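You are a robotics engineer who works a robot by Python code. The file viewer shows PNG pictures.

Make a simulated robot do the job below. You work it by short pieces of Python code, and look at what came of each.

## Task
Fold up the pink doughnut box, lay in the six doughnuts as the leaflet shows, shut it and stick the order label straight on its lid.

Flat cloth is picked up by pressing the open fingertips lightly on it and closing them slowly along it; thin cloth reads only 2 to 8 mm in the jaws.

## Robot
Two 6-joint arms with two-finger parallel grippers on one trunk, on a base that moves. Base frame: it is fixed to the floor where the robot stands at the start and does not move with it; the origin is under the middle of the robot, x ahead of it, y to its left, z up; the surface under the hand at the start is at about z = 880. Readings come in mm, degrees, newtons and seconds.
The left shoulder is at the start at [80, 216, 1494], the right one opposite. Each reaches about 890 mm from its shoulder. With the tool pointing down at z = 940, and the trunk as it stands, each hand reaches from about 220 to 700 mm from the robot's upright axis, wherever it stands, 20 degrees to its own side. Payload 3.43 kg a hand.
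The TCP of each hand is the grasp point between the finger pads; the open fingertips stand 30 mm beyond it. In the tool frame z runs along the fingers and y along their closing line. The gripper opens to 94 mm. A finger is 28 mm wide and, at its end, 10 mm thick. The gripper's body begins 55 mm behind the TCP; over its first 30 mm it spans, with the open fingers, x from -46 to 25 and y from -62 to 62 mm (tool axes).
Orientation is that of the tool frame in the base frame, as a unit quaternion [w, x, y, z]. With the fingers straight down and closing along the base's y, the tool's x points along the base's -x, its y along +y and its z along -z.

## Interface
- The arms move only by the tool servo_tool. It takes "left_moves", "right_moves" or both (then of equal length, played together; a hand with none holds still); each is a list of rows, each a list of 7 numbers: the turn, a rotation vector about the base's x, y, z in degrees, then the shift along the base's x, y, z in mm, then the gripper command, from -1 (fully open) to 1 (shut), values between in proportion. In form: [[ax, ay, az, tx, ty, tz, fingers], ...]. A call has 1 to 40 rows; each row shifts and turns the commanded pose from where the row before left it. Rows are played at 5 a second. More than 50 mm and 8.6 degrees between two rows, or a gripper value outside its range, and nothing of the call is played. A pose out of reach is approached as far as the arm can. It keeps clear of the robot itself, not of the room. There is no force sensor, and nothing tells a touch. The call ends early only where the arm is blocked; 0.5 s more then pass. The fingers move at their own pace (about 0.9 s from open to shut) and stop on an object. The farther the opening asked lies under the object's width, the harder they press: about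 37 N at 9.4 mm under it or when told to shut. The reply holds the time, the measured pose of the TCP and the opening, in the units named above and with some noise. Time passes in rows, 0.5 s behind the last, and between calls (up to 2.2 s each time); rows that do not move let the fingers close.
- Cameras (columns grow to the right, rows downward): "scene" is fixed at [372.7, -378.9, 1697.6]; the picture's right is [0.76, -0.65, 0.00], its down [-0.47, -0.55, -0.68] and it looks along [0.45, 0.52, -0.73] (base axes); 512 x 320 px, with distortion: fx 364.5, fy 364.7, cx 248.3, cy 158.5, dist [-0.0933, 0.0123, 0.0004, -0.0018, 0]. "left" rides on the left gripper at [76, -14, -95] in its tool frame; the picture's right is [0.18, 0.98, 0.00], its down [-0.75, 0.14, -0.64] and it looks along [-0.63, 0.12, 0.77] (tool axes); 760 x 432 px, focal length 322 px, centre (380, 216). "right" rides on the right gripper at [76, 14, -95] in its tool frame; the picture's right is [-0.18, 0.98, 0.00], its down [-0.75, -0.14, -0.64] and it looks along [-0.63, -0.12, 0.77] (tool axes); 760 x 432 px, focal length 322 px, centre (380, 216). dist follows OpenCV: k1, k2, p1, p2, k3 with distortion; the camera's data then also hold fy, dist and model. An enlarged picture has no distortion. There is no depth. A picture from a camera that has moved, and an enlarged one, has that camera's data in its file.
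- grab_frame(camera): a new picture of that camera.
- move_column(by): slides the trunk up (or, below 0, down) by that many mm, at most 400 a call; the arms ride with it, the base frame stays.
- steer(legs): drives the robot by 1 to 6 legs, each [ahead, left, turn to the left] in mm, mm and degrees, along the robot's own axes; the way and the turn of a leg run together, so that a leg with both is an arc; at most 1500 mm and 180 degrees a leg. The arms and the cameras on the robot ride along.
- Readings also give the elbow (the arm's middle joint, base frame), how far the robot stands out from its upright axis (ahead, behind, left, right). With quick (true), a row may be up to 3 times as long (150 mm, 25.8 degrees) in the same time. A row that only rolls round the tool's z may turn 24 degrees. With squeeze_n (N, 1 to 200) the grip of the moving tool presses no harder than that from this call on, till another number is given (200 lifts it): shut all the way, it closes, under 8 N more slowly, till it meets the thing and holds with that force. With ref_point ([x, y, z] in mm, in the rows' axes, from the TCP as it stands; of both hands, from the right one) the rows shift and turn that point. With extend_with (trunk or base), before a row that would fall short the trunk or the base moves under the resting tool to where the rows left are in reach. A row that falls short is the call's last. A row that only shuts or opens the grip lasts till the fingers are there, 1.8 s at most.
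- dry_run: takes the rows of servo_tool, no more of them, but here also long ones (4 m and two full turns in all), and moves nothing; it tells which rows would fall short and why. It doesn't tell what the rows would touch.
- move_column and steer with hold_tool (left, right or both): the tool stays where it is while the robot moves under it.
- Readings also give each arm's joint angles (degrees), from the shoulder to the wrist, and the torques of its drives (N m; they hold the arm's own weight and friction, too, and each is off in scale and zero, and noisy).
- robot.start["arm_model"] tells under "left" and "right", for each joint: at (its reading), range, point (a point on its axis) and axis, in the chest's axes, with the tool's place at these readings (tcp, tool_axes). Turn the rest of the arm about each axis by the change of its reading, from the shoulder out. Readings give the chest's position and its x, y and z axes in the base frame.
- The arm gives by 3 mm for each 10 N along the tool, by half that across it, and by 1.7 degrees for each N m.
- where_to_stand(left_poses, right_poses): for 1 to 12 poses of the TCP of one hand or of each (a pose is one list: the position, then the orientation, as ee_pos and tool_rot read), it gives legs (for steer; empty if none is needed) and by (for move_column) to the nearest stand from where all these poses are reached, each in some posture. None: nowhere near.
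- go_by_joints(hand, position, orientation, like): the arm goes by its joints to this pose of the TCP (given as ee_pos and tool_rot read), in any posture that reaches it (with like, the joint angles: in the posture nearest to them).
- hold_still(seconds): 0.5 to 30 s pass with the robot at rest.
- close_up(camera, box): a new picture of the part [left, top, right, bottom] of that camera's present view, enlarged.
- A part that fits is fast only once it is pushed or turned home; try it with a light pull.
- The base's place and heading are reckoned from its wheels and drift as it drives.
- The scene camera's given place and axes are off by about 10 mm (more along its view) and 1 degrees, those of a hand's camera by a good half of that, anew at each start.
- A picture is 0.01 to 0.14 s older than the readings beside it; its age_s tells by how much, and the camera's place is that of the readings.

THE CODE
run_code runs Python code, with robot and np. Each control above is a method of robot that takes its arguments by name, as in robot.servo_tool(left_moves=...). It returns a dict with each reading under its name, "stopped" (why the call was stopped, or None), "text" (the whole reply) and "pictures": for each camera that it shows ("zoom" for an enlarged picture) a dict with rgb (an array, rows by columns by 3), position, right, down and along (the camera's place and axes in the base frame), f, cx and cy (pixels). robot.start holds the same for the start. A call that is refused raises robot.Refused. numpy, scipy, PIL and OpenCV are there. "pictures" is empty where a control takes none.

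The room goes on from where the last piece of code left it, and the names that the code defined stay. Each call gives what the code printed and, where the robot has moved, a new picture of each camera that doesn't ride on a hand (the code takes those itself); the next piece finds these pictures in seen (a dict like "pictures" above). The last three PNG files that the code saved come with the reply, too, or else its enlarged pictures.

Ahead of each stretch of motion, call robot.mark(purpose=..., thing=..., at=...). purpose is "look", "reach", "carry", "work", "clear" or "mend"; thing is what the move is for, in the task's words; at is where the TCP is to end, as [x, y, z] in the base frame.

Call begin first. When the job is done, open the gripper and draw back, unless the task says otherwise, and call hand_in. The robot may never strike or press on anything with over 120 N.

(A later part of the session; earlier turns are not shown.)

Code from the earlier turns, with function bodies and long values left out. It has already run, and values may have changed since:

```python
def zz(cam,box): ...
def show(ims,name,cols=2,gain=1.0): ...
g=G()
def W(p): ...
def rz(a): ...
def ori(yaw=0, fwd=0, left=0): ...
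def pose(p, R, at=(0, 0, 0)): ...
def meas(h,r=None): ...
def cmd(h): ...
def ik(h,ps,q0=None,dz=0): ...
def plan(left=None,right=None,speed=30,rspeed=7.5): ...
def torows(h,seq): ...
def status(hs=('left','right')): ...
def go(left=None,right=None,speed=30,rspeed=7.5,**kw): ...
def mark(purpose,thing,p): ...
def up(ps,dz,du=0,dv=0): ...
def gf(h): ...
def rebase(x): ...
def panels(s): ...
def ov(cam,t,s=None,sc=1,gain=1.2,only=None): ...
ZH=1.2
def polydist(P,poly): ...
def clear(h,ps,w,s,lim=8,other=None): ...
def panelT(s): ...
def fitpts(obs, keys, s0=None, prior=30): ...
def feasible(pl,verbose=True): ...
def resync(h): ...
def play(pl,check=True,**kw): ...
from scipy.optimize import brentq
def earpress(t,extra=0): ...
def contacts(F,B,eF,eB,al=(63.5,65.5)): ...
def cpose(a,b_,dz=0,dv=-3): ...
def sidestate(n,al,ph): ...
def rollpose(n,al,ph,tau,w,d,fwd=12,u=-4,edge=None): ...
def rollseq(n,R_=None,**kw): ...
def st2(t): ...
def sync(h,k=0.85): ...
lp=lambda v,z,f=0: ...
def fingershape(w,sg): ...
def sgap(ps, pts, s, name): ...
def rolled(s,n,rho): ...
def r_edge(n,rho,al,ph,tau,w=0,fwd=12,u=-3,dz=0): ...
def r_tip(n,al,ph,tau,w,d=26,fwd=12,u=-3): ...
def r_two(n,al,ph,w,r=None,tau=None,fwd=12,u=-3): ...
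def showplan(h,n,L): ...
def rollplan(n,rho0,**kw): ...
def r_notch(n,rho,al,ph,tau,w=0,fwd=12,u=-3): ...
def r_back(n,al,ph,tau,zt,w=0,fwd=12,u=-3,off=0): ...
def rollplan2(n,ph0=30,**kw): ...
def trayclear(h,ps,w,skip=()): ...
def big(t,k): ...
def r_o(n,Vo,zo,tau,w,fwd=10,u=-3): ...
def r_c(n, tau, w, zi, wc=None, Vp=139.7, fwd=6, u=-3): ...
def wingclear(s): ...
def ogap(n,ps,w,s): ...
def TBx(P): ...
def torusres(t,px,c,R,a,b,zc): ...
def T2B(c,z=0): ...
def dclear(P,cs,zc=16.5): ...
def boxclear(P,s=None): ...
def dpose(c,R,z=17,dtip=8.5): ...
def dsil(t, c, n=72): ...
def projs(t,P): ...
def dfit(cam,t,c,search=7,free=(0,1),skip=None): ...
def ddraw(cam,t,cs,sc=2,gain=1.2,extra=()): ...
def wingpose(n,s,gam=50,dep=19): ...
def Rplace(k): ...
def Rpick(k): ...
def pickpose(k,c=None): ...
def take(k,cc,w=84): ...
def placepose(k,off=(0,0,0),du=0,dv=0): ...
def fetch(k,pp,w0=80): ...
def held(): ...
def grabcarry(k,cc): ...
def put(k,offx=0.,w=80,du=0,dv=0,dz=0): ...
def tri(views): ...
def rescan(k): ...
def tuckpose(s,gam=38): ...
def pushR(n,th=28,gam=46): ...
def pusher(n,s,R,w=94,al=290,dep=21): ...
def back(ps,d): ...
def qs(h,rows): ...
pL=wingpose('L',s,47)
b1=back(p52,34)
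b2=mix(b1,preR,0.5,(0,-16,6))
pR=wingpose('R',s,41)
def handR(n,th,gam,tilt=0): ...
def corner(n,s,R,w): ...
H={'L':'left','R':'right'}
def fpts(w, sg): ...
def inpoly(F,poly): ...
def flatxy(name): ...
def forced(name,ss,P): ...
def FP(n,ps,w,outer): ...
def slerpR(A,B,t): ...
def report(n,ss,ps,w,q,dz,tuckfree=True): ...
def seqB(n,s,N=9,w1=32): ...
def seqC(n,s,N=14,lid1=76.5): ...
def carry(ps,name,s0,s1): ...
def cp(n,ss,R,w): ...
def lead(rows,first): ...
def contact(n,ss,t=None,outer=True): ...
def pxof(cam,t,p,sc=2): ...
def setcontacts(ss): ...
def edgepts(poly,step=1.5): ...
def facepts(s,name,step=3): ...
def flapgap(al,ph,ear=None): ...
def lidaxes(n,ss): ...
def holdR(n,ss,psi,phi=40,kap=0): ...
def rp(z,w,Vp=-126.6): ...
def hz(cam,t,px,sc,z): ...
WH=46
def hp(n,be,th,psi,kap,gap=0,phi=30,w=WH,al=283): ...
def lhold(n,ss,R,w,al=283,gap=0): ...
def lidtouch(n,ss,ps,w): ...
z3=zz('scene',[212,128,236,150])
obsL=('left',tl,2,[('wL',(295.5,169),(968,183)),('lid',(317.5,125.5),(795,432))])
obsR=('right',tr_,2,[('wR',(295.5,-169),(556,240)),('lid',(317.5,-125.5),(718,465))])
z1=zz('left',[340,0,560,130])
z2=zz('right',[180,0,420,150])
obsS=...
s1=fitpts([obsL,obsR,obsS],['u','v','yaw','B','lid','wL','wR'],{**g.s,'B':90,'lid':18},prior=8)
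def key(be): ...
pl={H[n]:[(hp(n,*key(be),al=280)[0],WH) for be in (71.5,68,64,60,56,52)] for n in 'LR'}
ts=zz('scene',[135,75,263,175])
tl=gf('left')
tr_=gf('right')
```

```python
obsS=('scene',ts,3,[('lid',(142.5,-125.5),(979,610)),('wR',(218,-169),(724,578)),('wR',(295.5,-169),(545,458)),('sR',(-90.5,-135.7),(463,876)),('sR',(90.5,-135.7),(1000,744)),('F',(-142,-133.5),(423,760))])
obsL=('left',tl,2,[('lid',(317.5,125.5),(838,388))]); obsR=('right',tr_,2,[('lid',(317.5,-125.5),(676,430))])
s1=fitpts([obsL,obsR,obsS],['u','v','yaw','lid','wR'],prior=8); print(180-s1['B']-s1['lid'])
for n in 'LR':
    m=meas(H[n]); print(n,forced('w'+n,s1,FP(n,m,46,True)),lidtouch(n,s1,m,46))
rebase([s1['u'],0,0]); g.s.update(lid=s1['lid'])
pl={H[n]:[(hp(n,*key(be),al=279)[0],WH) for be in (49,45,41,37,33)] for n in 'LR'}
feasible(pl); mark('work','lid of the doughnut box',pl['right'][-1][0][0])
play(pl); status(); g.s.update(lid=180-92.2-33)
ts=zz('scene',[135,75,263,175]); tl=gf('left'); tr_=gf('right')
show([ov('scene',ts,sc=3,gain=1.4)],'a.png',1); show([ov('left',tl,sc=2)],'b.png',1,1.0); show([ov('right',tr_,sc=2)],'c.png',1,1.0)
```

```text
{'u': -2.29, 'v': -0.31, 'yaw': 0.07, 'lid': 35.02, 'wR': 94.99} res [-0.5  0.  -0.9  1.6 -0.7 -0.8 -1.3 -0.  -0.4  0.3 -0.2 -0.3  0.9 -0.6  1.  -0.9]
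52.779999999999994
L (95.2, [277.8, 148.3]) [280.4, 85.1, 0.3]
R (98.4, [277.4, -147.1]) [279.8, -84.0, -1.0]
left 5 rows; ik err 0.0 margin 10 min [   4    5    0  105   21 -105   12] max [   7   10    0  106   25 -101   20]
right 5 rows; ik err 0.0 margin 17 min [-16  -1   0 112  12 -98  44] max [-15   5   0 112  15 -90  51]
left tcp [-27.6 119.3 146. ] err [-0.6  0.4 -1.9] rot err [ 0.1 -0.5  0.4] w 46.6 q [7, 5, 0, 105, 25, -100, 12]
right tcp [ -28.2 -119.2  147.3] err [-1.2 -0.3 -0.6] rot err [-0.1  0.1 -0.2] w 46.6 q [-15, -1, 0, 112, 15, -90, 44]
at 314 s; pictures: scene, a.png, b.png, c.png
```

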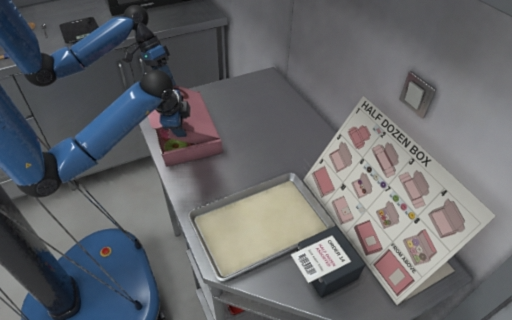

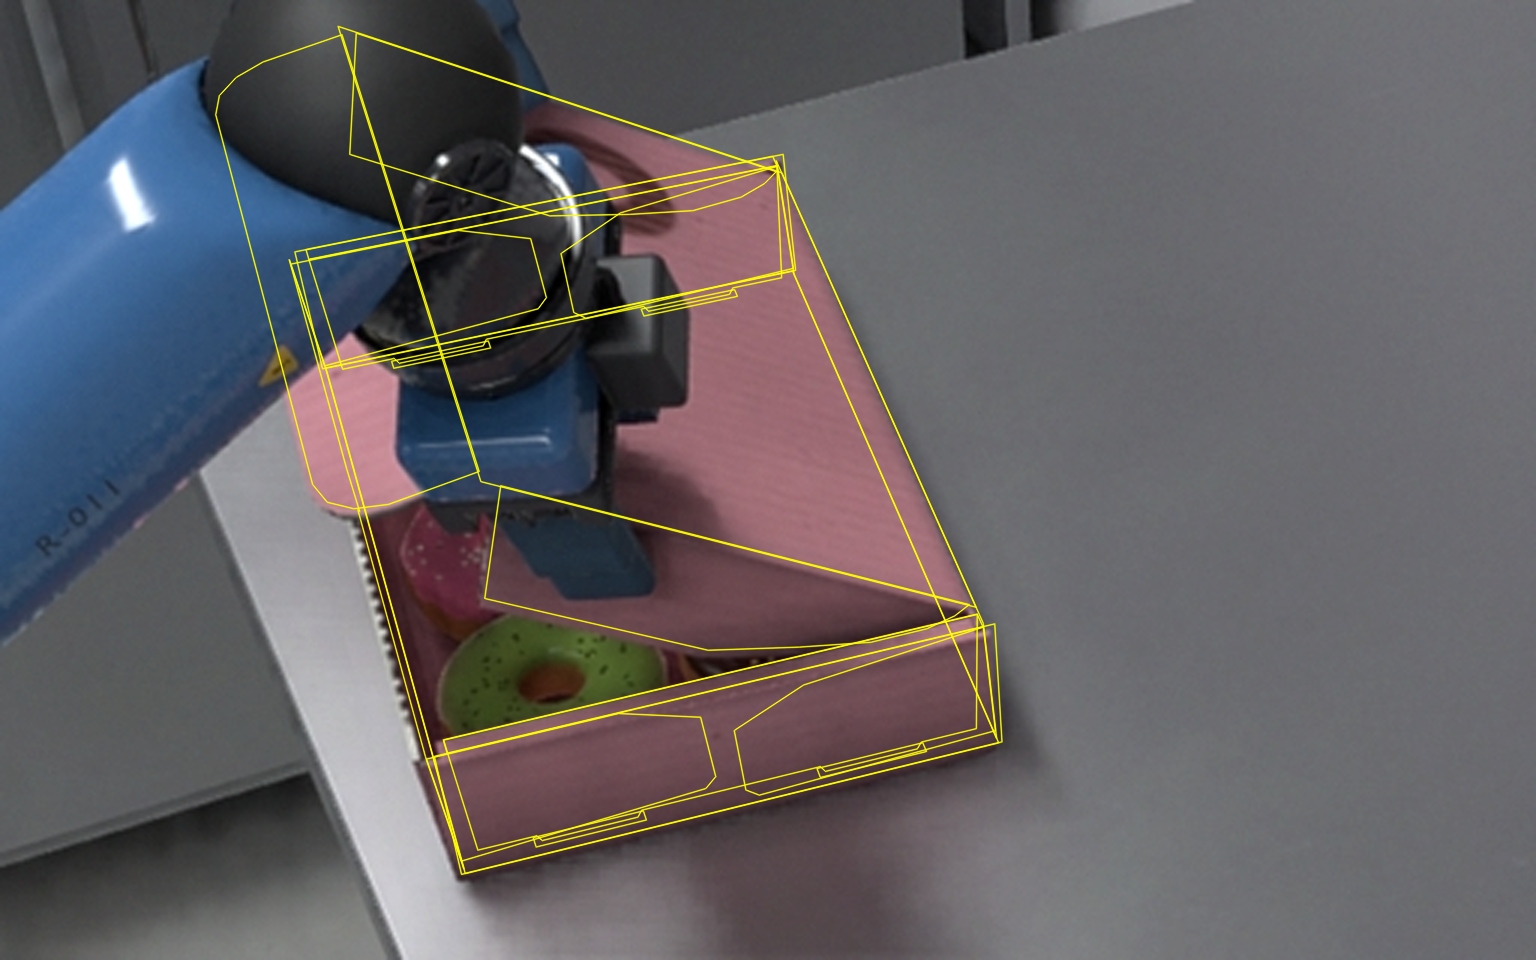

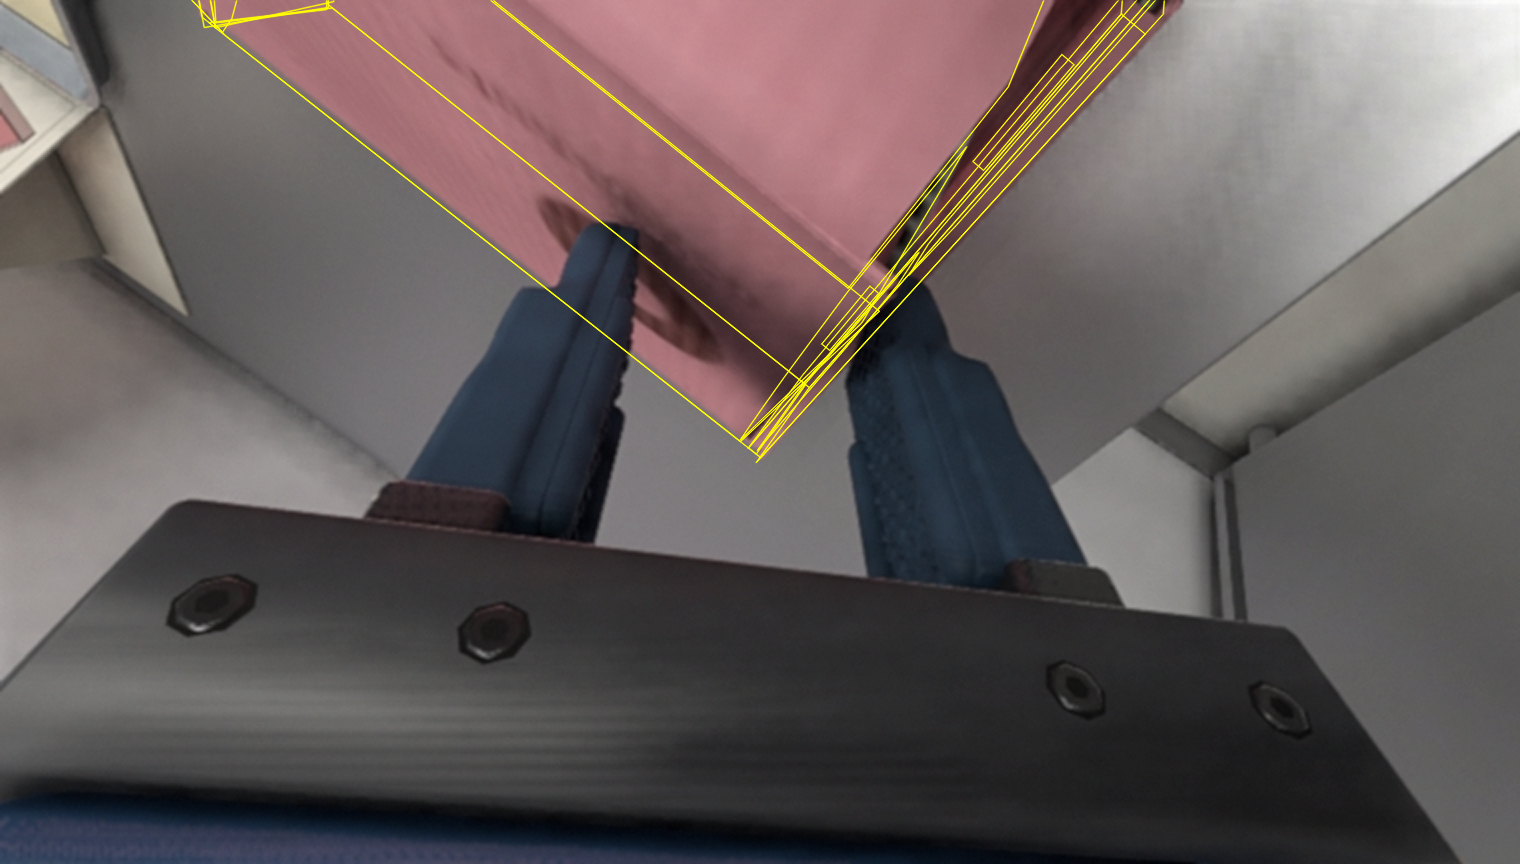

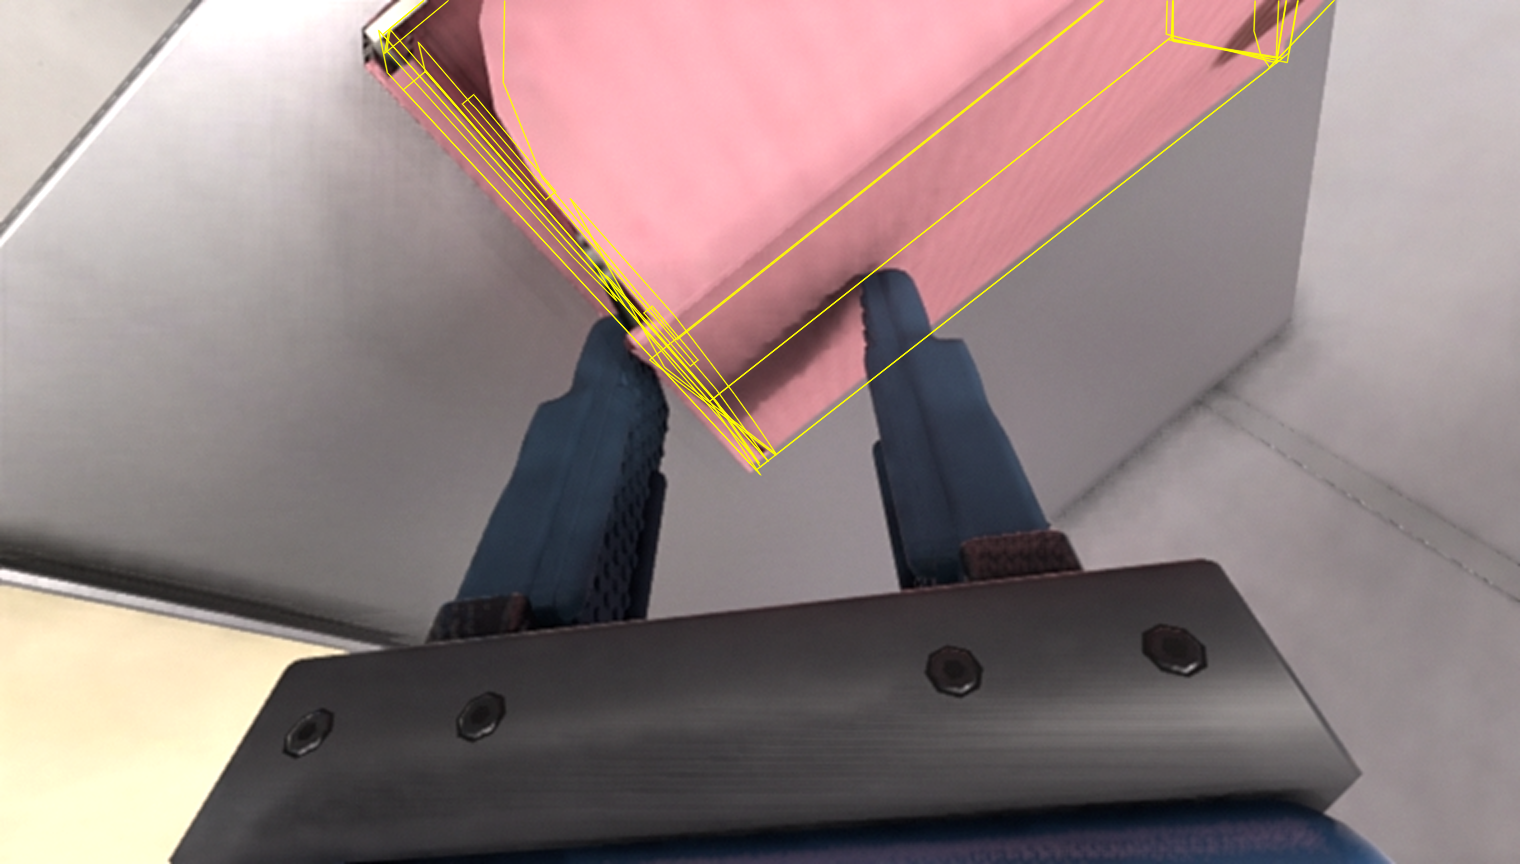

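```python
obsS=('scene',ts,3,[('lid',(142.5,-125.5),(973,612)),('wR',(295.5,-169),(481,605)),('sR',(-90.5,-135.7),(458,877)),('sR',(90.5,-135.7),(995,745)),('F',(-142,-133.5),(418,762))])
obsL=('left',tl,2,[('lid',(317.5,125.5),(890,282)),('lid',(142.5,125.5),(745,432))]); obsR=('right',tr_,2,[('lid',(317.5,-125.5),(632,340)),('lid',(142.5,-125.5),(772,448)),('F',(-142,-133.5),(372,38))])
s1=fitpts([obsL,obsR,obsS],['u','v','yaw','z','B','F','lid','wR'],prior=6); print(180-s1['B']-s1['lid'])
for n in 'LR':
    m=meas(H[n]); print(n,forced('w'+n,s1,FP(n,m,46,True)),lidtouch(n,s1,m,46))
def frontR(fwd,side,yaw=0):
    # fingers pointing ahead and down, closing in the vertical plane; side=+1: camera on the left
    f=np.radians(fwd); z=np.array([np.sin(f),0,-np.cos(f)]); x=np.array([0,side,0.]); return rz(yaw)@np.stack([x,np.cross(z,x),z],1)
for h in ('left','right'):
    for side in (1,-1):
        out=[]
        for fwd,zt in ((40,112),(55,100),(68,95),(45,75),(15,60)):
            q,e=ik(h,pose([-72,15 if h=='left' else -15,zt],frontR(fwd,side),(0,0,30))); out.append((fwd,q[3:].round().astype(int).tolist(),round(e)))
        print(h,side,out)
for h,V in (('right',15),('left',-15)):
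    for lf in (0,25,45):
        R=ori(0,10,lf*(1 if h=='right' else -1)); q,e=ik(h,pose([104,V,25],R,(0,0,30))); print(h,lf,q.round(),round(e))
```

```text
{'u': -2.06, 'v': -0.02, 'yaw': 0.16, 'z': -1.78, 'B': 92.12, 'F': 84.7, 'lid': 55.28, 'wR': 95.97} res [ 1.1  0.4  0.2  1.7  0.3  0.2  0.2  0.8 -0.1  0.4 -0.6 -0.  -0.5  0.1 -0.2  1.   0.7  0.5 -0.1  0.4]
32.599999999999994
L (97.4, [277.3, 145.2]) [277.3, 84.0, -1.9]
R (98.5, [279.5, -144.9]) [279.2, -83.7, -2.3]
left 1 [(40, [121, -16, -65, -66], 0), (55, [115, -33, -43, -49], 0), (68, [106, -64, -31, -17], 0), (45, [113, -21, -52, -59], 0), (15, [108, -4, -88, -74], 0)]
left -1 [(40, [121, -16, -65, 114], 0), (55, [115, -33, -43, 131], 0), (68, [106, -64, -31, 163], 0), (45, [113, -21, -52, 121], 0), (15, [108, -4, -88, 106], 0)]
right 1 [(40, [104, -35, -83, 150], 0), (55, [97, -52, -74, 164], 0), (68, [92, -65, -71, 172], 21), (45, [96, -41, -75, 158], 0), (15, [94, -11, -91, 139], 0)]
right -1 [(40, [104, -35, -83, -30], 0), (55, [97, -52, -74, -16], 0), (68, [88, -69, -71, -1], 0), (45, [96, -41, -75, -22], 0), (15, [94, -11, -91, -41], 0)]
right 0 [-30.  41.   0.  35.  -6. -68.  39.] 0
right 25 [-21.  28.   0.  54.  19. -62.  24.] 0
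right 45 [-14.  25.   0.  50.  46. -55.   5.] 0
left 0 [-20.  28.   0.  58.  -2. -76.  14.] 0
left 25 [ -9.  26.   0.  57.  25. -73.  -1.] 0
left 45 [ -2.  31.   0.  41.  49. -71. -18.] 0
at 314 s; pictures: none, as the robot has not moved
```

```python
rebase([-2.0,0,0.15]); g.s.update(F=85,lid=55.2,wL=96,wR=96)
def st(be,**kw): return {**g.s,'lid':180-g.s['B']-be,**kw}
WF=44; VF=15
def tuckforced(ss,ps,w): return forced('tuck',ss,np.r_[fpts(w,1),fpts(w,-1)]@ps[1].T+ps[0])
def fhold(be,th=None,al=None,gam=32,w=WF,gap=0):
    # top finger's pad edge on the lid at al; if th is given, slid back till the front finger forces the tuck to th
    ss=st(be); R=frontR(be+gam,1); T=panelT(ss)['lid']; sg=1 if R[2,1]>0 else -1
    def P(a): return pose((T@[a,VF,-0.05-gap,1])[:3],R,(0,sg*w/2,29.5))
    if th is not None: al=brentq(lambda a:(tuckforced(ss,P(a),w) or [0])[0]-th,262,316,xtol=0.02)
    return P(al),al
for be,th in ((21,43),(21,60),(21,80),(21,100),(16,100),(11,100)):
    ps,al=fhold(be,th); ss=st(be,tuck=th,wL=88,wR=88); print(be,th,round(al,1),ps[0].round(1),tuckforced(ss,ps,WF),ik('left',ps)[0].round(),clear('left',ps,WF,ss,10),'tip',(panelT(ss)['tuck']@[364.8,0,0,1])[[0,2]].round(1))
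sw={n:[(hp(n,*key(be),al=279)[0],WH) for be in (30,27,24,21.5)] for n in 'LR'}
for n in 'LR':
    sv=1 if n=='L' else -1; p=sw[n][-1][0]; sw[n]+=[(up(p,-0.5,0,sv*2.5),WH),(up(p,-1,0,sv*5.5),WH)]
    print(clear(H[n],sw[n][-1][0],WH,st(21,wL=88,wR=88),12))
pR=sw['R'][-1][0]; pL=sw['L'][-1][0]; F0,al0=fhold(21,al=309,gap=0.5); Fpre=fhold(21,al=311,gap=10)[0]
sv_=g.cmd['left'],g.w['left']; g.cmd['left']=(W(pL[0]),g.B@pL[1])
b1=up(pL,16,-6,9); b2=(np.array([-75,95,160.]),slerpR(pL[1],Fpre[1],0.5)); b3=(Fpre[0]+[-6,16,14],slerpR(pL[1],Fpre[1],0.92))
mv=plan(left=[(b1,WH,16),(b2,WH,35),(b3,WF,35),(Fpre,WF,18)],rspeed=8.2); g.cmd['left'],g.w['left']=sv_
q=None
for ps,w in sw['L'][-1:]+mv['left']:
    q,e=ik('left',ps,q); print(ps[0].round(),q.round().astype(int).tolist(),round(e,1),clear('left',ps,w,st(21,wL=88,wR=88),12,('right',pR,WH)))
```

```text
Traceback (most recent call last):
  File "code229", line 12, in <module>
    ps,al=fhold(be,th); ss=st(be,tuck=th,wL=88,wR=88); print(be,th,round(al,1),ps[0].round(1),tuckforced(ss,ps,WF),ik('left',ps)[0].round(),clear('left',ps,WF,ss,10),'tip',(panelT(ss)['tuck']@[364.8,0,0,1])[[0,2]].round(1))
          ~~~~~^^^^^^^
  File "code229", line 9, in fhold
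    if th is not None: al=brentq(lambda a:(tuckforced(ss,P(a),w) or [0])[0]-th,262,316,xtol=0.02)
                          ~~~~~~^^^^^^^^^^^^^^^^^^^^^^^^^^^^^^^^^^^^^^^^^^^^^^^^^^^^^^^^^^^^^^^^^
ValueError: f(a) and f(b) must have different signs
at 314 s; pictures: none, as the robot has not moved
```

```python
for a in (316,310,305,300,290,280,275,270,262):
    ps,_=fhold(21,al=a); print(a,tuckforced(st(21),ps,WF),ps[0].round(1))
print(g.s)
```

```text
316 (76.5, [359.5, 1.5]) [-111.1   15.   117.9]
310 (84.6, [358.4, 1.5]) [-105.5   15.   115.7]
305 (91.6, [358.0, 1.5]) [-100.8   15.   113.9]
300 (98.5, [358.3, 1.5]) [-96.1  15.  112.2]
290 (111.6, [360.7, 1.5]) [-86.8  15.  108.6]
280 (121.5, [363.9, 1.5]) [-77.5  15.  105. ]
275 (124.2, [364.3, 1.5]) [-72.8  15.  103.2]
270 (126.9, [364.8, 1.5]) [-68.1  15.  101.4]
262 (129.2, [363.6, 1.5]) [-60.7  15.   98.5]
{'F': 85, 'B': 92.2, 'lid': 55.2, 'wL': 96, 'eFR': 90, 'eBR': 90, 'eFL': 90, 'eBL': 90, 'iL': 90, 'sR': 90, 'tR': 90, 'iR': 90, 'sL': 90, 'tL': 90, 'wR': 96, 'tuck': 43}
at 314 s; pictures: none, as the robot has not moved
```

```python
def fhold(be,th=None,al=None,gam=33,w=WF,gap=0):
    ss=st(be); R=frontR(gam-be,1); T=panelT(ss)['lid']
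    def P(a): return pose((T@[a,VF,-0.05-gap,1])[:3],R,(0,w/2,29.5))
    if th is not None: al=brentq(lambda a:(tuckforced(ss,P(a),w) or [0])[0]-th,262,316,xtol=0.02)
    return P(al),al
for be,th in ((21,43),(21,60),(21,80),(21,100),(16,100),(11,100),(9,100)):
    ps,al=fhold(be,th); ss=st(be,tuck=th,wL=88,wR=88); print(be,th,round(al,1),ps[0].round(1),tuckforced(ss,ps,WF),ik('left',ps)[0].round(),clear('left',ps,WF,ss,10),'tip',(panelT(ss)['tuck']@[364.8,0,0,1])[[0,2]].round(1))
sw={n:[(hp(n,*key(be),al=279)[0],WH) for be in (30,27,24,21.5)] for n in 'LR'}
for n in 'LR':
    sv=1 if n=='L' else -1; p=sw[n][-1][0]; sw[n]+=[(up(p,-0.5,0,sv*2.5),WH),(up(p,-1,0,sv*5.5),WH)]
    print(clear(H[n],sw[n][-1][0],WH,st(21,wL=88,wR=88),12))
pR=sw['R'][-1][0]; pL=sw['L'][-1][0]; F0,al0=fhold(21,al=309,gap=0.5); Fpre=fhold(21,al=310,gap=10)[0]
def planfrom(h,ps,w,wps,**kw):
    sv_=g.cmd[h],g.w[h]; g.cmd[h]=(W(ps[0]),g.B@ps[1]); g.w[h]=w
    try: return plan(**{h:wps},**kw)[h]
    finally: g.cmd[h],g.w[h]=sv_
b1=up(pL,22,-4,9); b2=(np.array([-66,95,168.]),slerpR(pL[1],Fpre[1],0.45)); b3=(Fpre[0]+[-4,16,14],slerpR(pL[1],Fpre[1],0.92))
mv=planfrom('left',pL,WH,[(b1,WH,16),(b2,WH,35),(b3,WF,35),(Fpre,WF,18)],rspeed=8.2)
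q=None
for ps,w in sw['L'][-1:]+mv:
    q,e=ik('left',ps,q); print(ps[0].round(),q.round().astype(int).tolist(),round(e,1),clear('left',ps,w,st(21,wL=88,wR=88),12,('right',pR,WH)))
```

```text
21 43 306.3 [-92.9  15.  138.5] (43.0, [351.7, 1.5]) [ -23.   -4.    0.  117.   -3. -101.  -74.] ['f+~lid -0', 'f+~tuck 8', 'f-~tuck -0'] tip [-120.4  100.1]
21 60 294.6 [-82.   15.  134.3] (60.0, [344.0, 1.5]) [ -23.   -3.    0.  114.   -3. -100.  -75.] ['f+~lid -0', 'f-~tuck -0'] tip [-113.6   87.7]
21 80 285.4 [-73.3  15.  131. ] (80.0, [340.3, 1.5]) [-22.  -2.   0. 112.  -3. -99. -75.] ['f+~lid -0', 'f-~tuck -0'] tip [-101.3   76.5]
21 100 277.4 [-65.9  15.  128.1] (100.0, [339.9, 1.5]) [-22.  -1.   0. 111.  -3. -98. -76.] ['f+~lid -0', 'f-~lid 9', 'f-~tuck -0'] tip [-86.   70.2]
16 100 277.4 [-71.7  15.  114.5] (100.0, [339.9, 1.5]) [-23.  -5.   0. 112.  -5. -91. -74.] ['f+~lid -0', 'f-~lid 9', 'f-~tuck -0'] tip [-86.7  55. ]
11 100 277.4 [-76.4  15.  100.4] (100.0, [339.9, 1.5]) [-24.  -9.   0. 112.  -7. -82. -73.] ['f+~lid -0', 'f-~F 6', 'f-~lid 9', 'f-~tuck -0'] tip [-86.1  39.9]
9 100 277.4 [-77.9  15.   94.7] (100.0, [339.9, 1.5]) [-25. -10.   0. 112.  -7. -79. -72.] ['f+~lid -0', 'f-~F -0', 'f-~lid 9', 'f-~tuck -0'] tip [-85.5  33.8]
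['f+~wL 1', 'f-~lid -0']
['f+~lid -0', 'f-~wR 1']
[-38. 125. 121.] [10, 2, 0, 102, 28, -97, 3] 0.0 ['f+~wL 1', 'f-~lid -0', 'hands 160']
[-40. 131. 136.] [11, 3, 0, 105, 29, -99, 3] 0.0 ['f+~lid 11', 'f+~wL 8', 'hands 166']
[-44. 131. 145.] [11, 3, 0, 106, 28, -102, 0] 0.0 ['f+~lid 9', 'f+~wL 10', 'hands 168']
[-48. 124. 149.] [9, 3, 0, 108, 26, -104, -6] 0.0 ['f+~lid 6', 'f+~wL 7', 'hands 164']
[-52. 118. 154.] [7, 3, 0, 109, 24, -105, -12] 0.0 ['f+~lid 5', 'f+~wL 5', 'hands 158']
[-56. 111. 158.] [5, 3, 0, 111, 22, -107, -18] 0.0 ['f+~lid 8', 'f+~wL 8', 'hands 152']
[-60. 105. 162.] [3, 2, 0, 112, 20, -108, -24] 0.0 ['f+~lid 12', 'f+~wL 12', 'hands 147']
[-64.  98. 166.] [1, 2, 0, 114, 18, -110, -31] 0.0 ['hands 142']
[-68.  90. 168.] [-1, 2, 0, 115, 15, -110, -37] 0.0 ['hands 137']
[-73.  80. 167.] [-4, 1, 0, 116, 12, -110, -43] 0.0 ['hands 132']
[-78.  70. 166.] [-7, 0, 0, 117, 10, -110, -48] 0.0 ['hands 128']
[-83.  59. 165.] [-10, -1, 0, 118, 7, -109, -54] 0.0 ['hands 117']
[-88.  49. 165.] [-14, -2, 0, 119, 4, -108, -60] 0.0 ['hands 108']
[-93.  39. 164.] [-17, -3, 0, 120, 2, -107, -65] 0.0 ['hands 100']
[-96.  28. 161.] [-20, -4, 0, 120, -1, -106, -70] 0.0 ['hands 87']
[-93.  15. 149.] [-23, -4, 0, 118, -3, -103, -75] 0.0 ['f+~lid 10', 'f+~tuck 12', 'f-~tuck 9', 'hands 67']
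at 314 s; pictures: none, as the robot has not moved
```

```python
pl={H[n]:sw[n] for n in 'LR'}; feasible(pl); mark('work','lid of the doughnut box',pR[0])
play(pl); status(); g.s.update(lid=180-92.2-21,wL=88,wR=88)
ts=zz('scene',[135,75,263,175]); tl=gf('left'); tr_=gf('right')
show([ov('scene',ts,sc=3,gain=1.4)],'a.png',1); show([ov('left',tl,sc=2)],'b.png',1,1.0); show([ov('right',tr_,sc=2)],'c.png',1,1.0)
```

```text
left 6 rows; ik err 0.0 margin 15 min [   7    2    0  102   26 -100    3] max [ 10   4   0 105  28 -96  10]
right 6 rows; ik err 0.0 margin 27 min [-15  -5   0 110  16 -88  36] max [-14  -2   0 111  18 -83  42]
left tcp [-36.8 125.2 119.3] err [ 0.9  0.4 -2.1] rot err [ 0.2 -0.   0.2] w 45.7 q [10, 2, 0, 102, 28, -96, 3]
right tcp [ -37.6 -125.1  121.7] err [ 0.1 -0.2  0.3] rot err [0.1 0.1 0. ] w 46.3 q [-14, -5, 0, 110, 18, -83, 36]
at 316 s; pictures: scene, a.png, b.png, c.png
```

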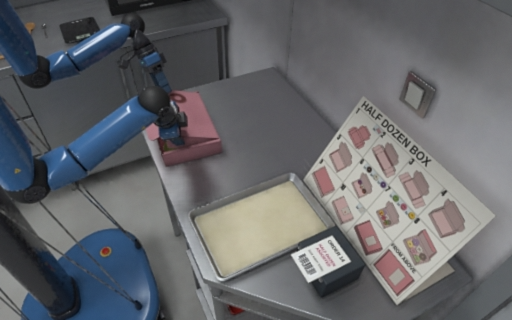

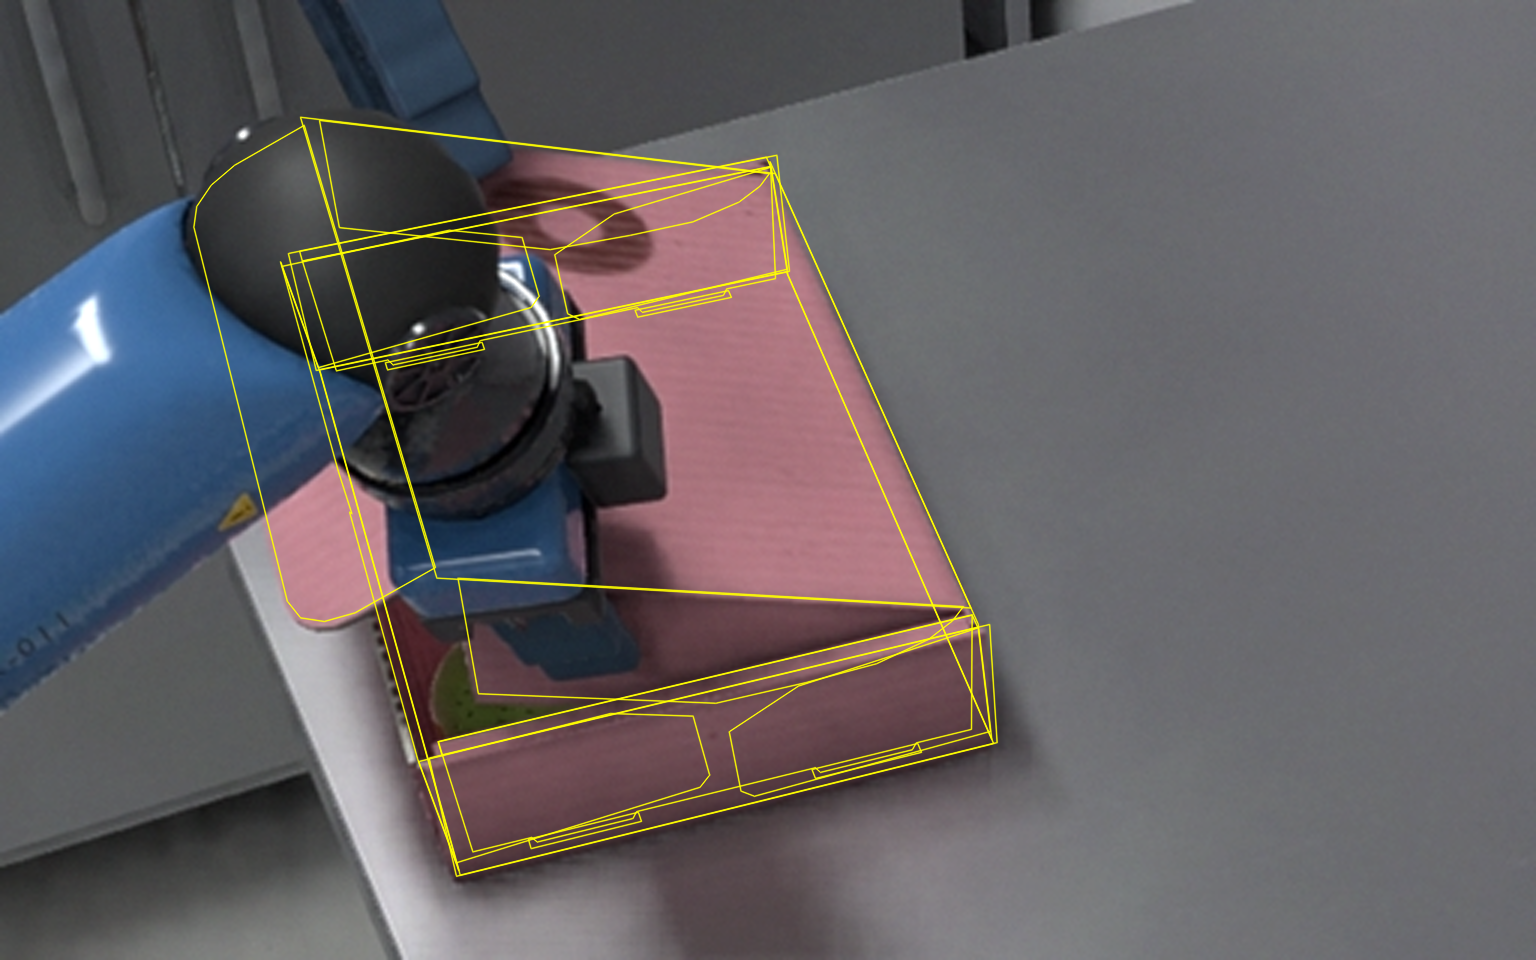

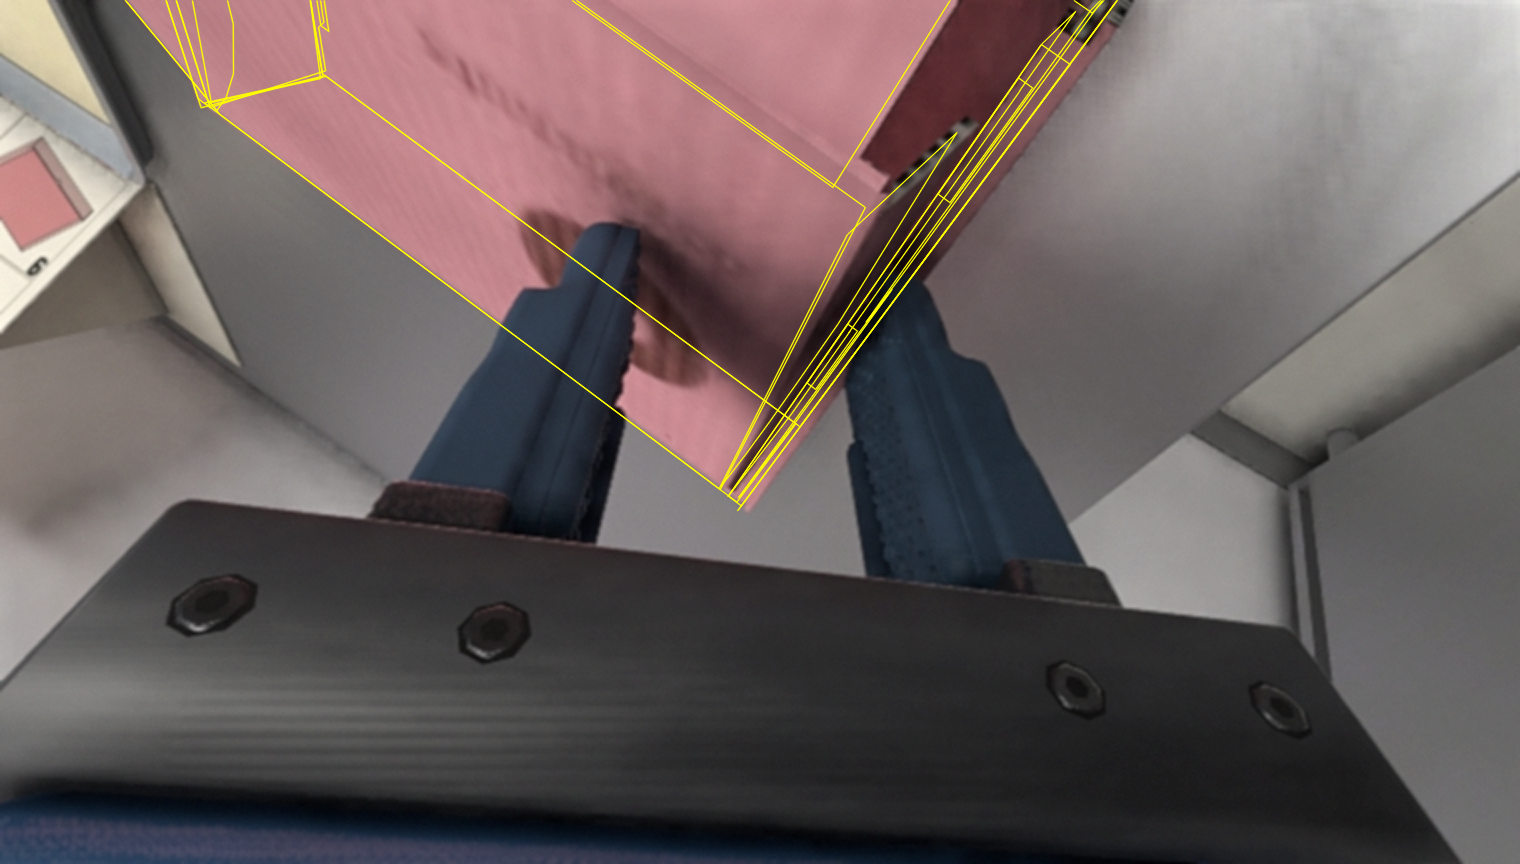

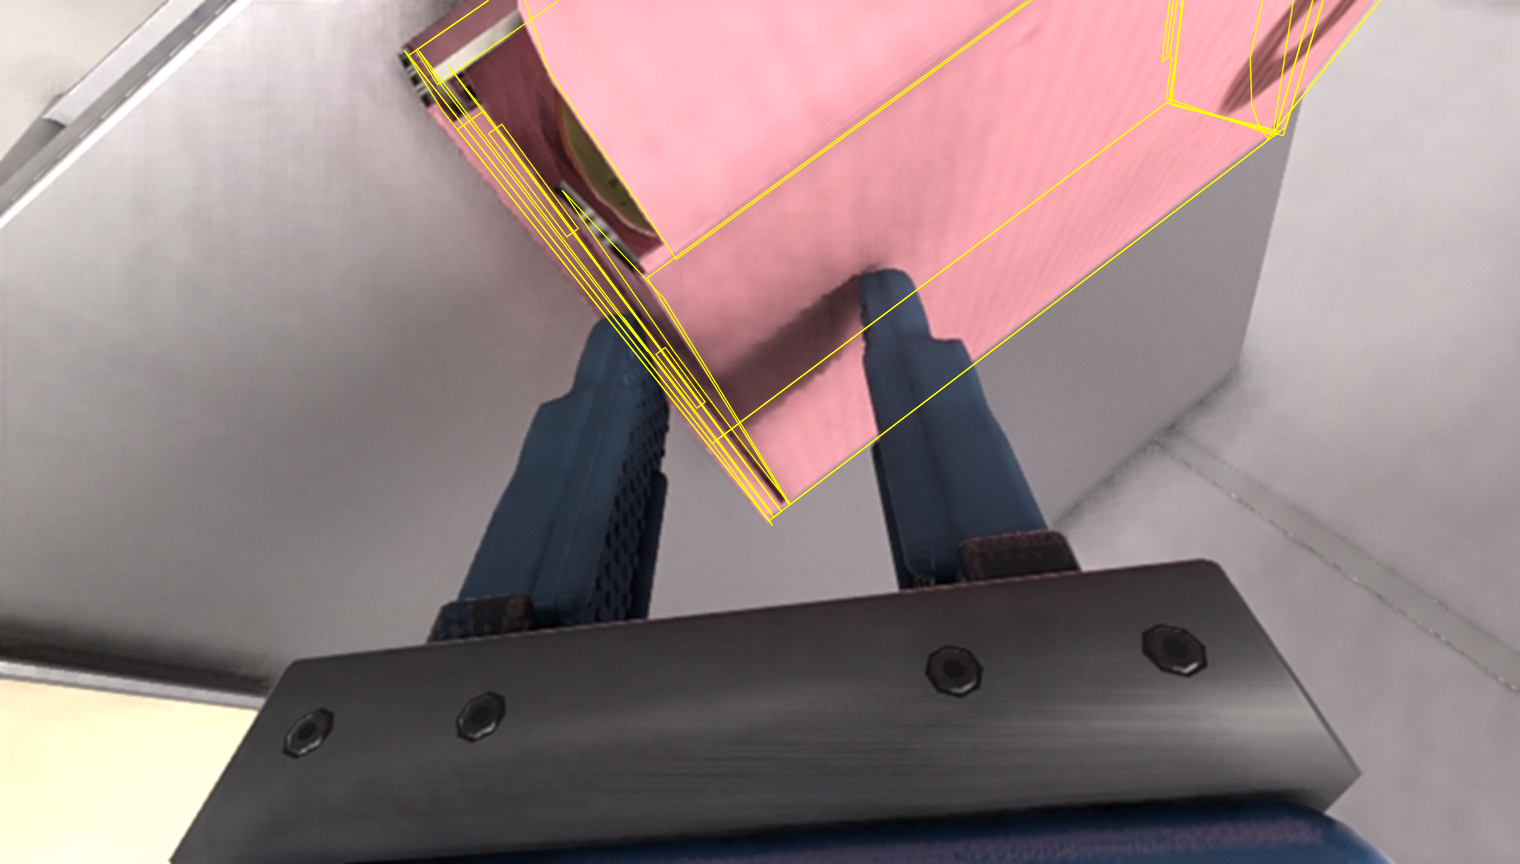

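```python
b1=up(pL,25,-3,10); b2=(np.array([-66,97,171.]),slerpR(pL[1],Fpre[1],0.45))
mark('reach','tuck flap of the doughnut box',F0[0])
go(left=[(up(pL,5,0,4),WH,8),(b1,WH,18),(b2,WH,35),(b3,WF,35),(Fpre,WF,18)],rspeed=8.2); status(['right']); print(sync('left'))
ts=zz('scene',[135,75,263,175]); tl=gf('left'); tr_=gf('right')
show([ov('scene',ts,sc=2,gain=1.4)],'a.png',1); show([ov('left',tl,sc=2)],'b.png',1,1.0); show([ov('right',tr_,sc=2)],'c.png',1,1.0)
```

```text
left tcp [-93.1  16.2 146.8] err [-0.4  1.2 -2.4] rot err [ 0.1 -0.   0.2] w 44.8 q [-23, -4, 0, 118, -4, -103, -74]
right tcp [ -37.2 -125.2  121.6] err [ 0.5 -0.4  0.2] rot err [0.2 0.2 0. ] w 46.3 q [-13, -5, 0, 110, 18, -83, 36]
[-0.3  1.9 -3.5]
at 320 s; pictures: scene, a.png, b.png, c.png
```

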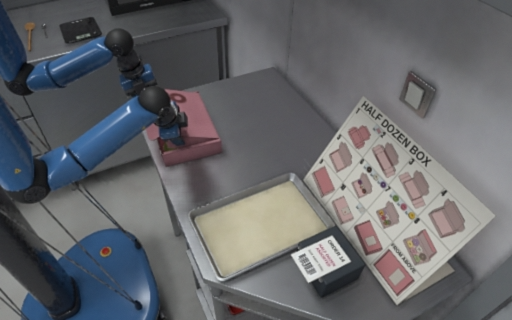

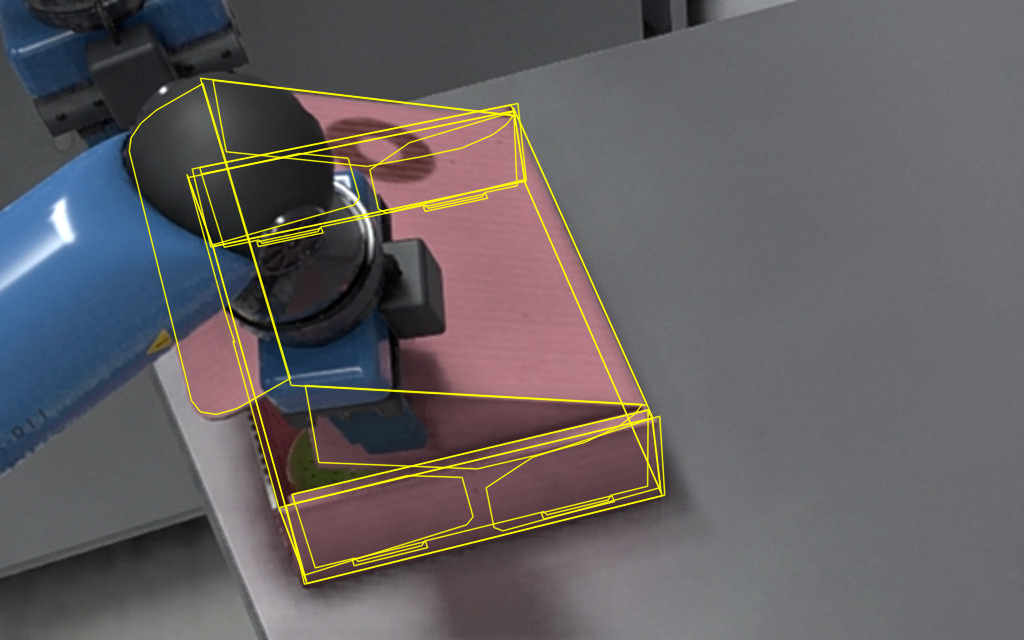

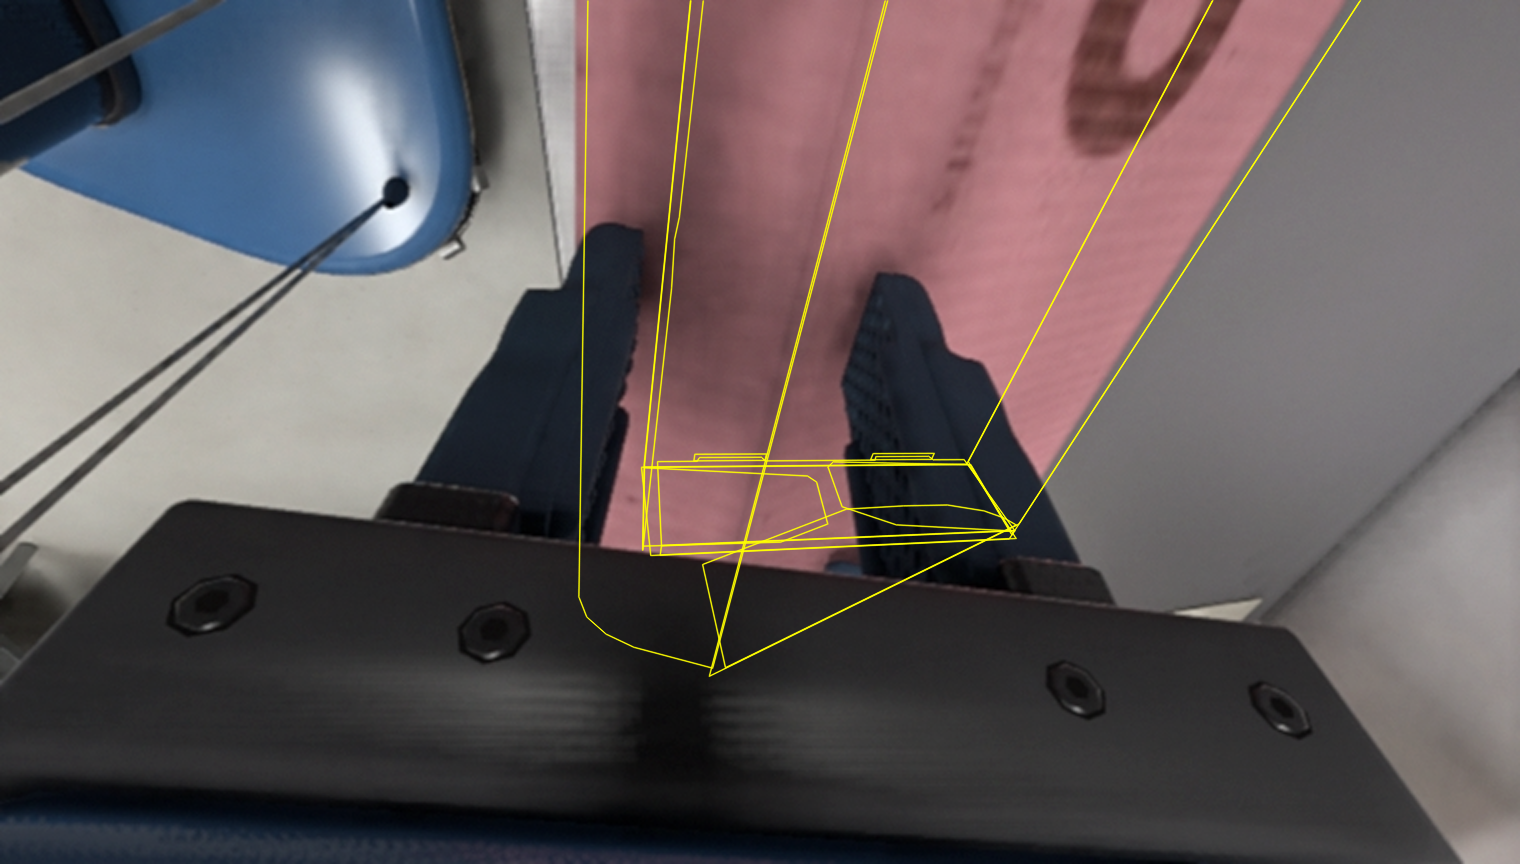

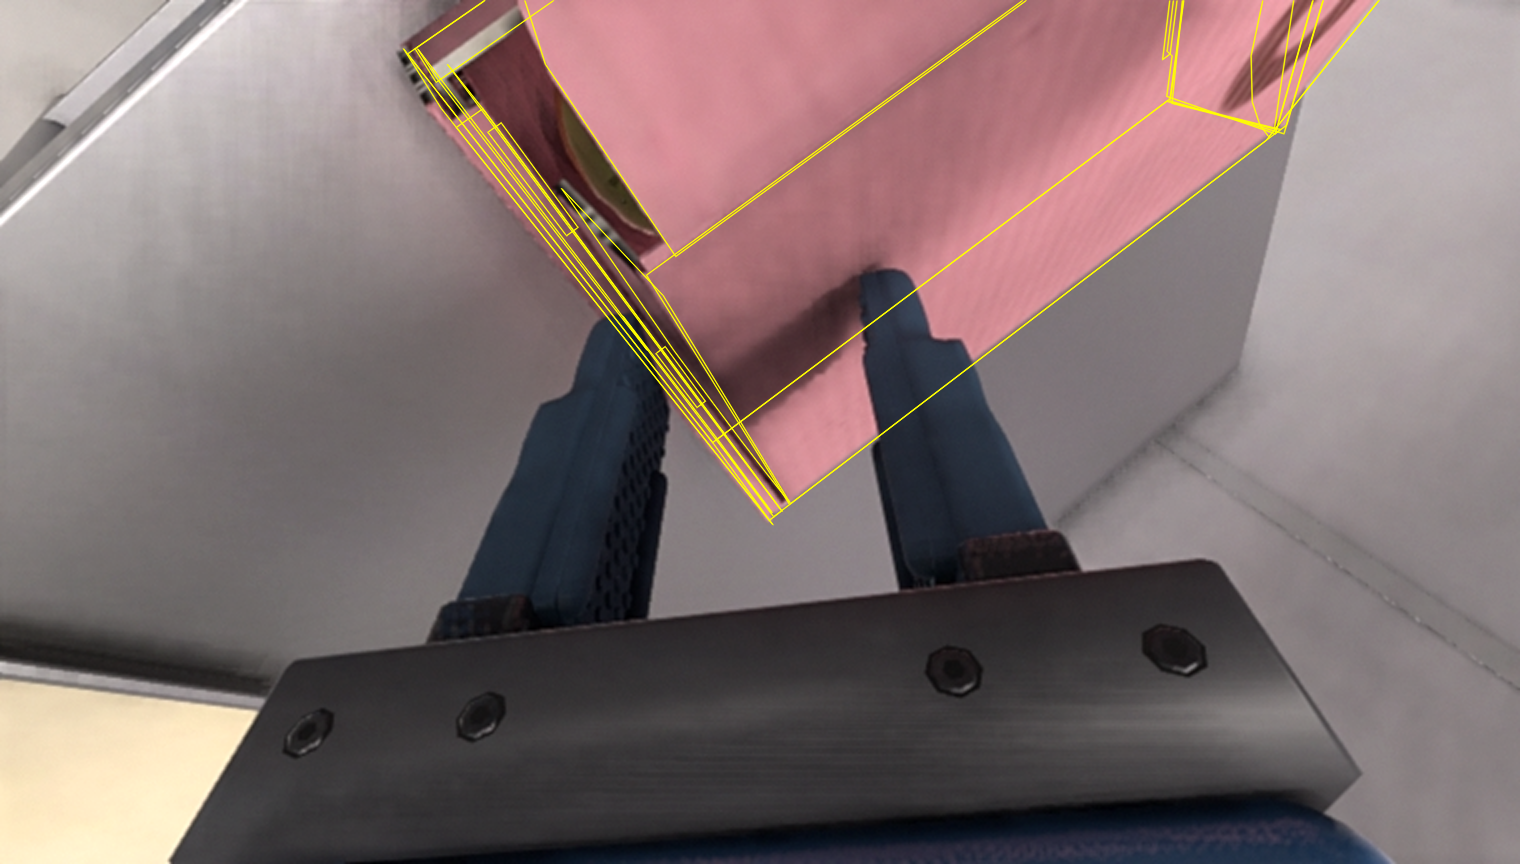

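```python
obsR=('right',tr_,2,[('lid',(317.5,-125.5),(641,266)),('lid',(142.5,-125.5),(787,500)),('F',(-142,-133.5),(436,76)),('wR',(295.5,-169),(564,185))])
s1=fitpts([obsR],['u','v','lid','wR'],prior=4); print(180-92.2-s1['lid'])
Rb=ori(0,10,14)
def stop(gap,V=12,zt=24):
    ps=pose([115,V,zt],Rb,(0,0,30)); P=np.r_[fpts(WH,1),fpts(WH,-1)]@Rb.T+ps[0]; pn=panels(g.s)
    d=brentq(lambda d:min(polydist(P-[d,0,0],pn[k]).min() for k in('B','lid'))-gap,0,14); return up(ps,0,-d)
S0=stop(0.0+1e-3) if False else stop(0.3); Spre=up(S0,6,9); print(S0[0])
c=cmd('right'); F0=fhold(20.5,al=308)[0]
w1=up(c,22,4,-9); w2=(np.array([40,-105,140.]),slerpR(c[1],Rb,0.5)); w3=(np.array([112,-25,108.]),slerpR(c[1],Rb,0.92)); w4=up(S0,30,12)
pl=plan(right=[(up(c,5,0,-4),WH,8),(w1,WH,20),(w2,WH,40),(w3,WH,40),(w4,WH,28),(Spre,WH,18)],rspeed=8); feasible(pl)
for ps,w in pl['right']: print(ps[0].round(),clear('right',ps,w,g.s,14,('left',F0,WF)))
for be,th in ((21,100),(11,100)): print(clear('right',S0,WH,st(be),14,('left',fhold(be,th)[0],WF)))
r=robot.dry_run(right_moves=torows('right',pl['right'])); print(r['text'][:600])
```

```text
{'u': -0.92, 'v': 0.37, 'lid': 66.91, 'wR': 88.47} res [ 0.5  0.2  1.   1.1 -0.3  0.1 -0.5 -0.6]
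20.89
[106.2    4.85  52.67]
right 10 rows; ik err 0.0 margin 26 min [-24  -5   0  46   7 -89  30] max [-12  35   0 112  18 -65  35]
[ -37. -130.  129.] ['f+~lid 7', 'f-~lid 13', 'f-~wR 6', 'hands 71']
[ -28. -132.  143.] ['f-~lid 9', 'f-~wR 10', 'hands 76']
[   6. -118.  142.] ['f-~lid 10', 'f-~wR 10', 'hands 71']
[  40. -105.  140.] ['hands 60']
[ 64. -78. 129.] ['hands 47']
[ 88. -52. 119.] ['hands 37']
[112. -25. 108.] ['hands 47']
[116.  -6.  92.] ['hands 54']
[117.   5.  75.] ['hands 54']
[115.   5.  59.] ['f+~B 13', 'f+~lid 13', 'f-~B 10', 'f-~lid 10', 'hands 49']
['f+~B 3', 'f+~lid 3', 'f-~base 14', 'f-~B 0', 'f-~lid 0', 'f-~table 14', 'hands 13']
['f+~B 3', 'f+~lid 3', 'f-~base 14', 'f-~B 0', 'f-~lid 0', 'f-~table 14', 'hands 32']
every row is in reach
at 320 s; pictures: scene
```

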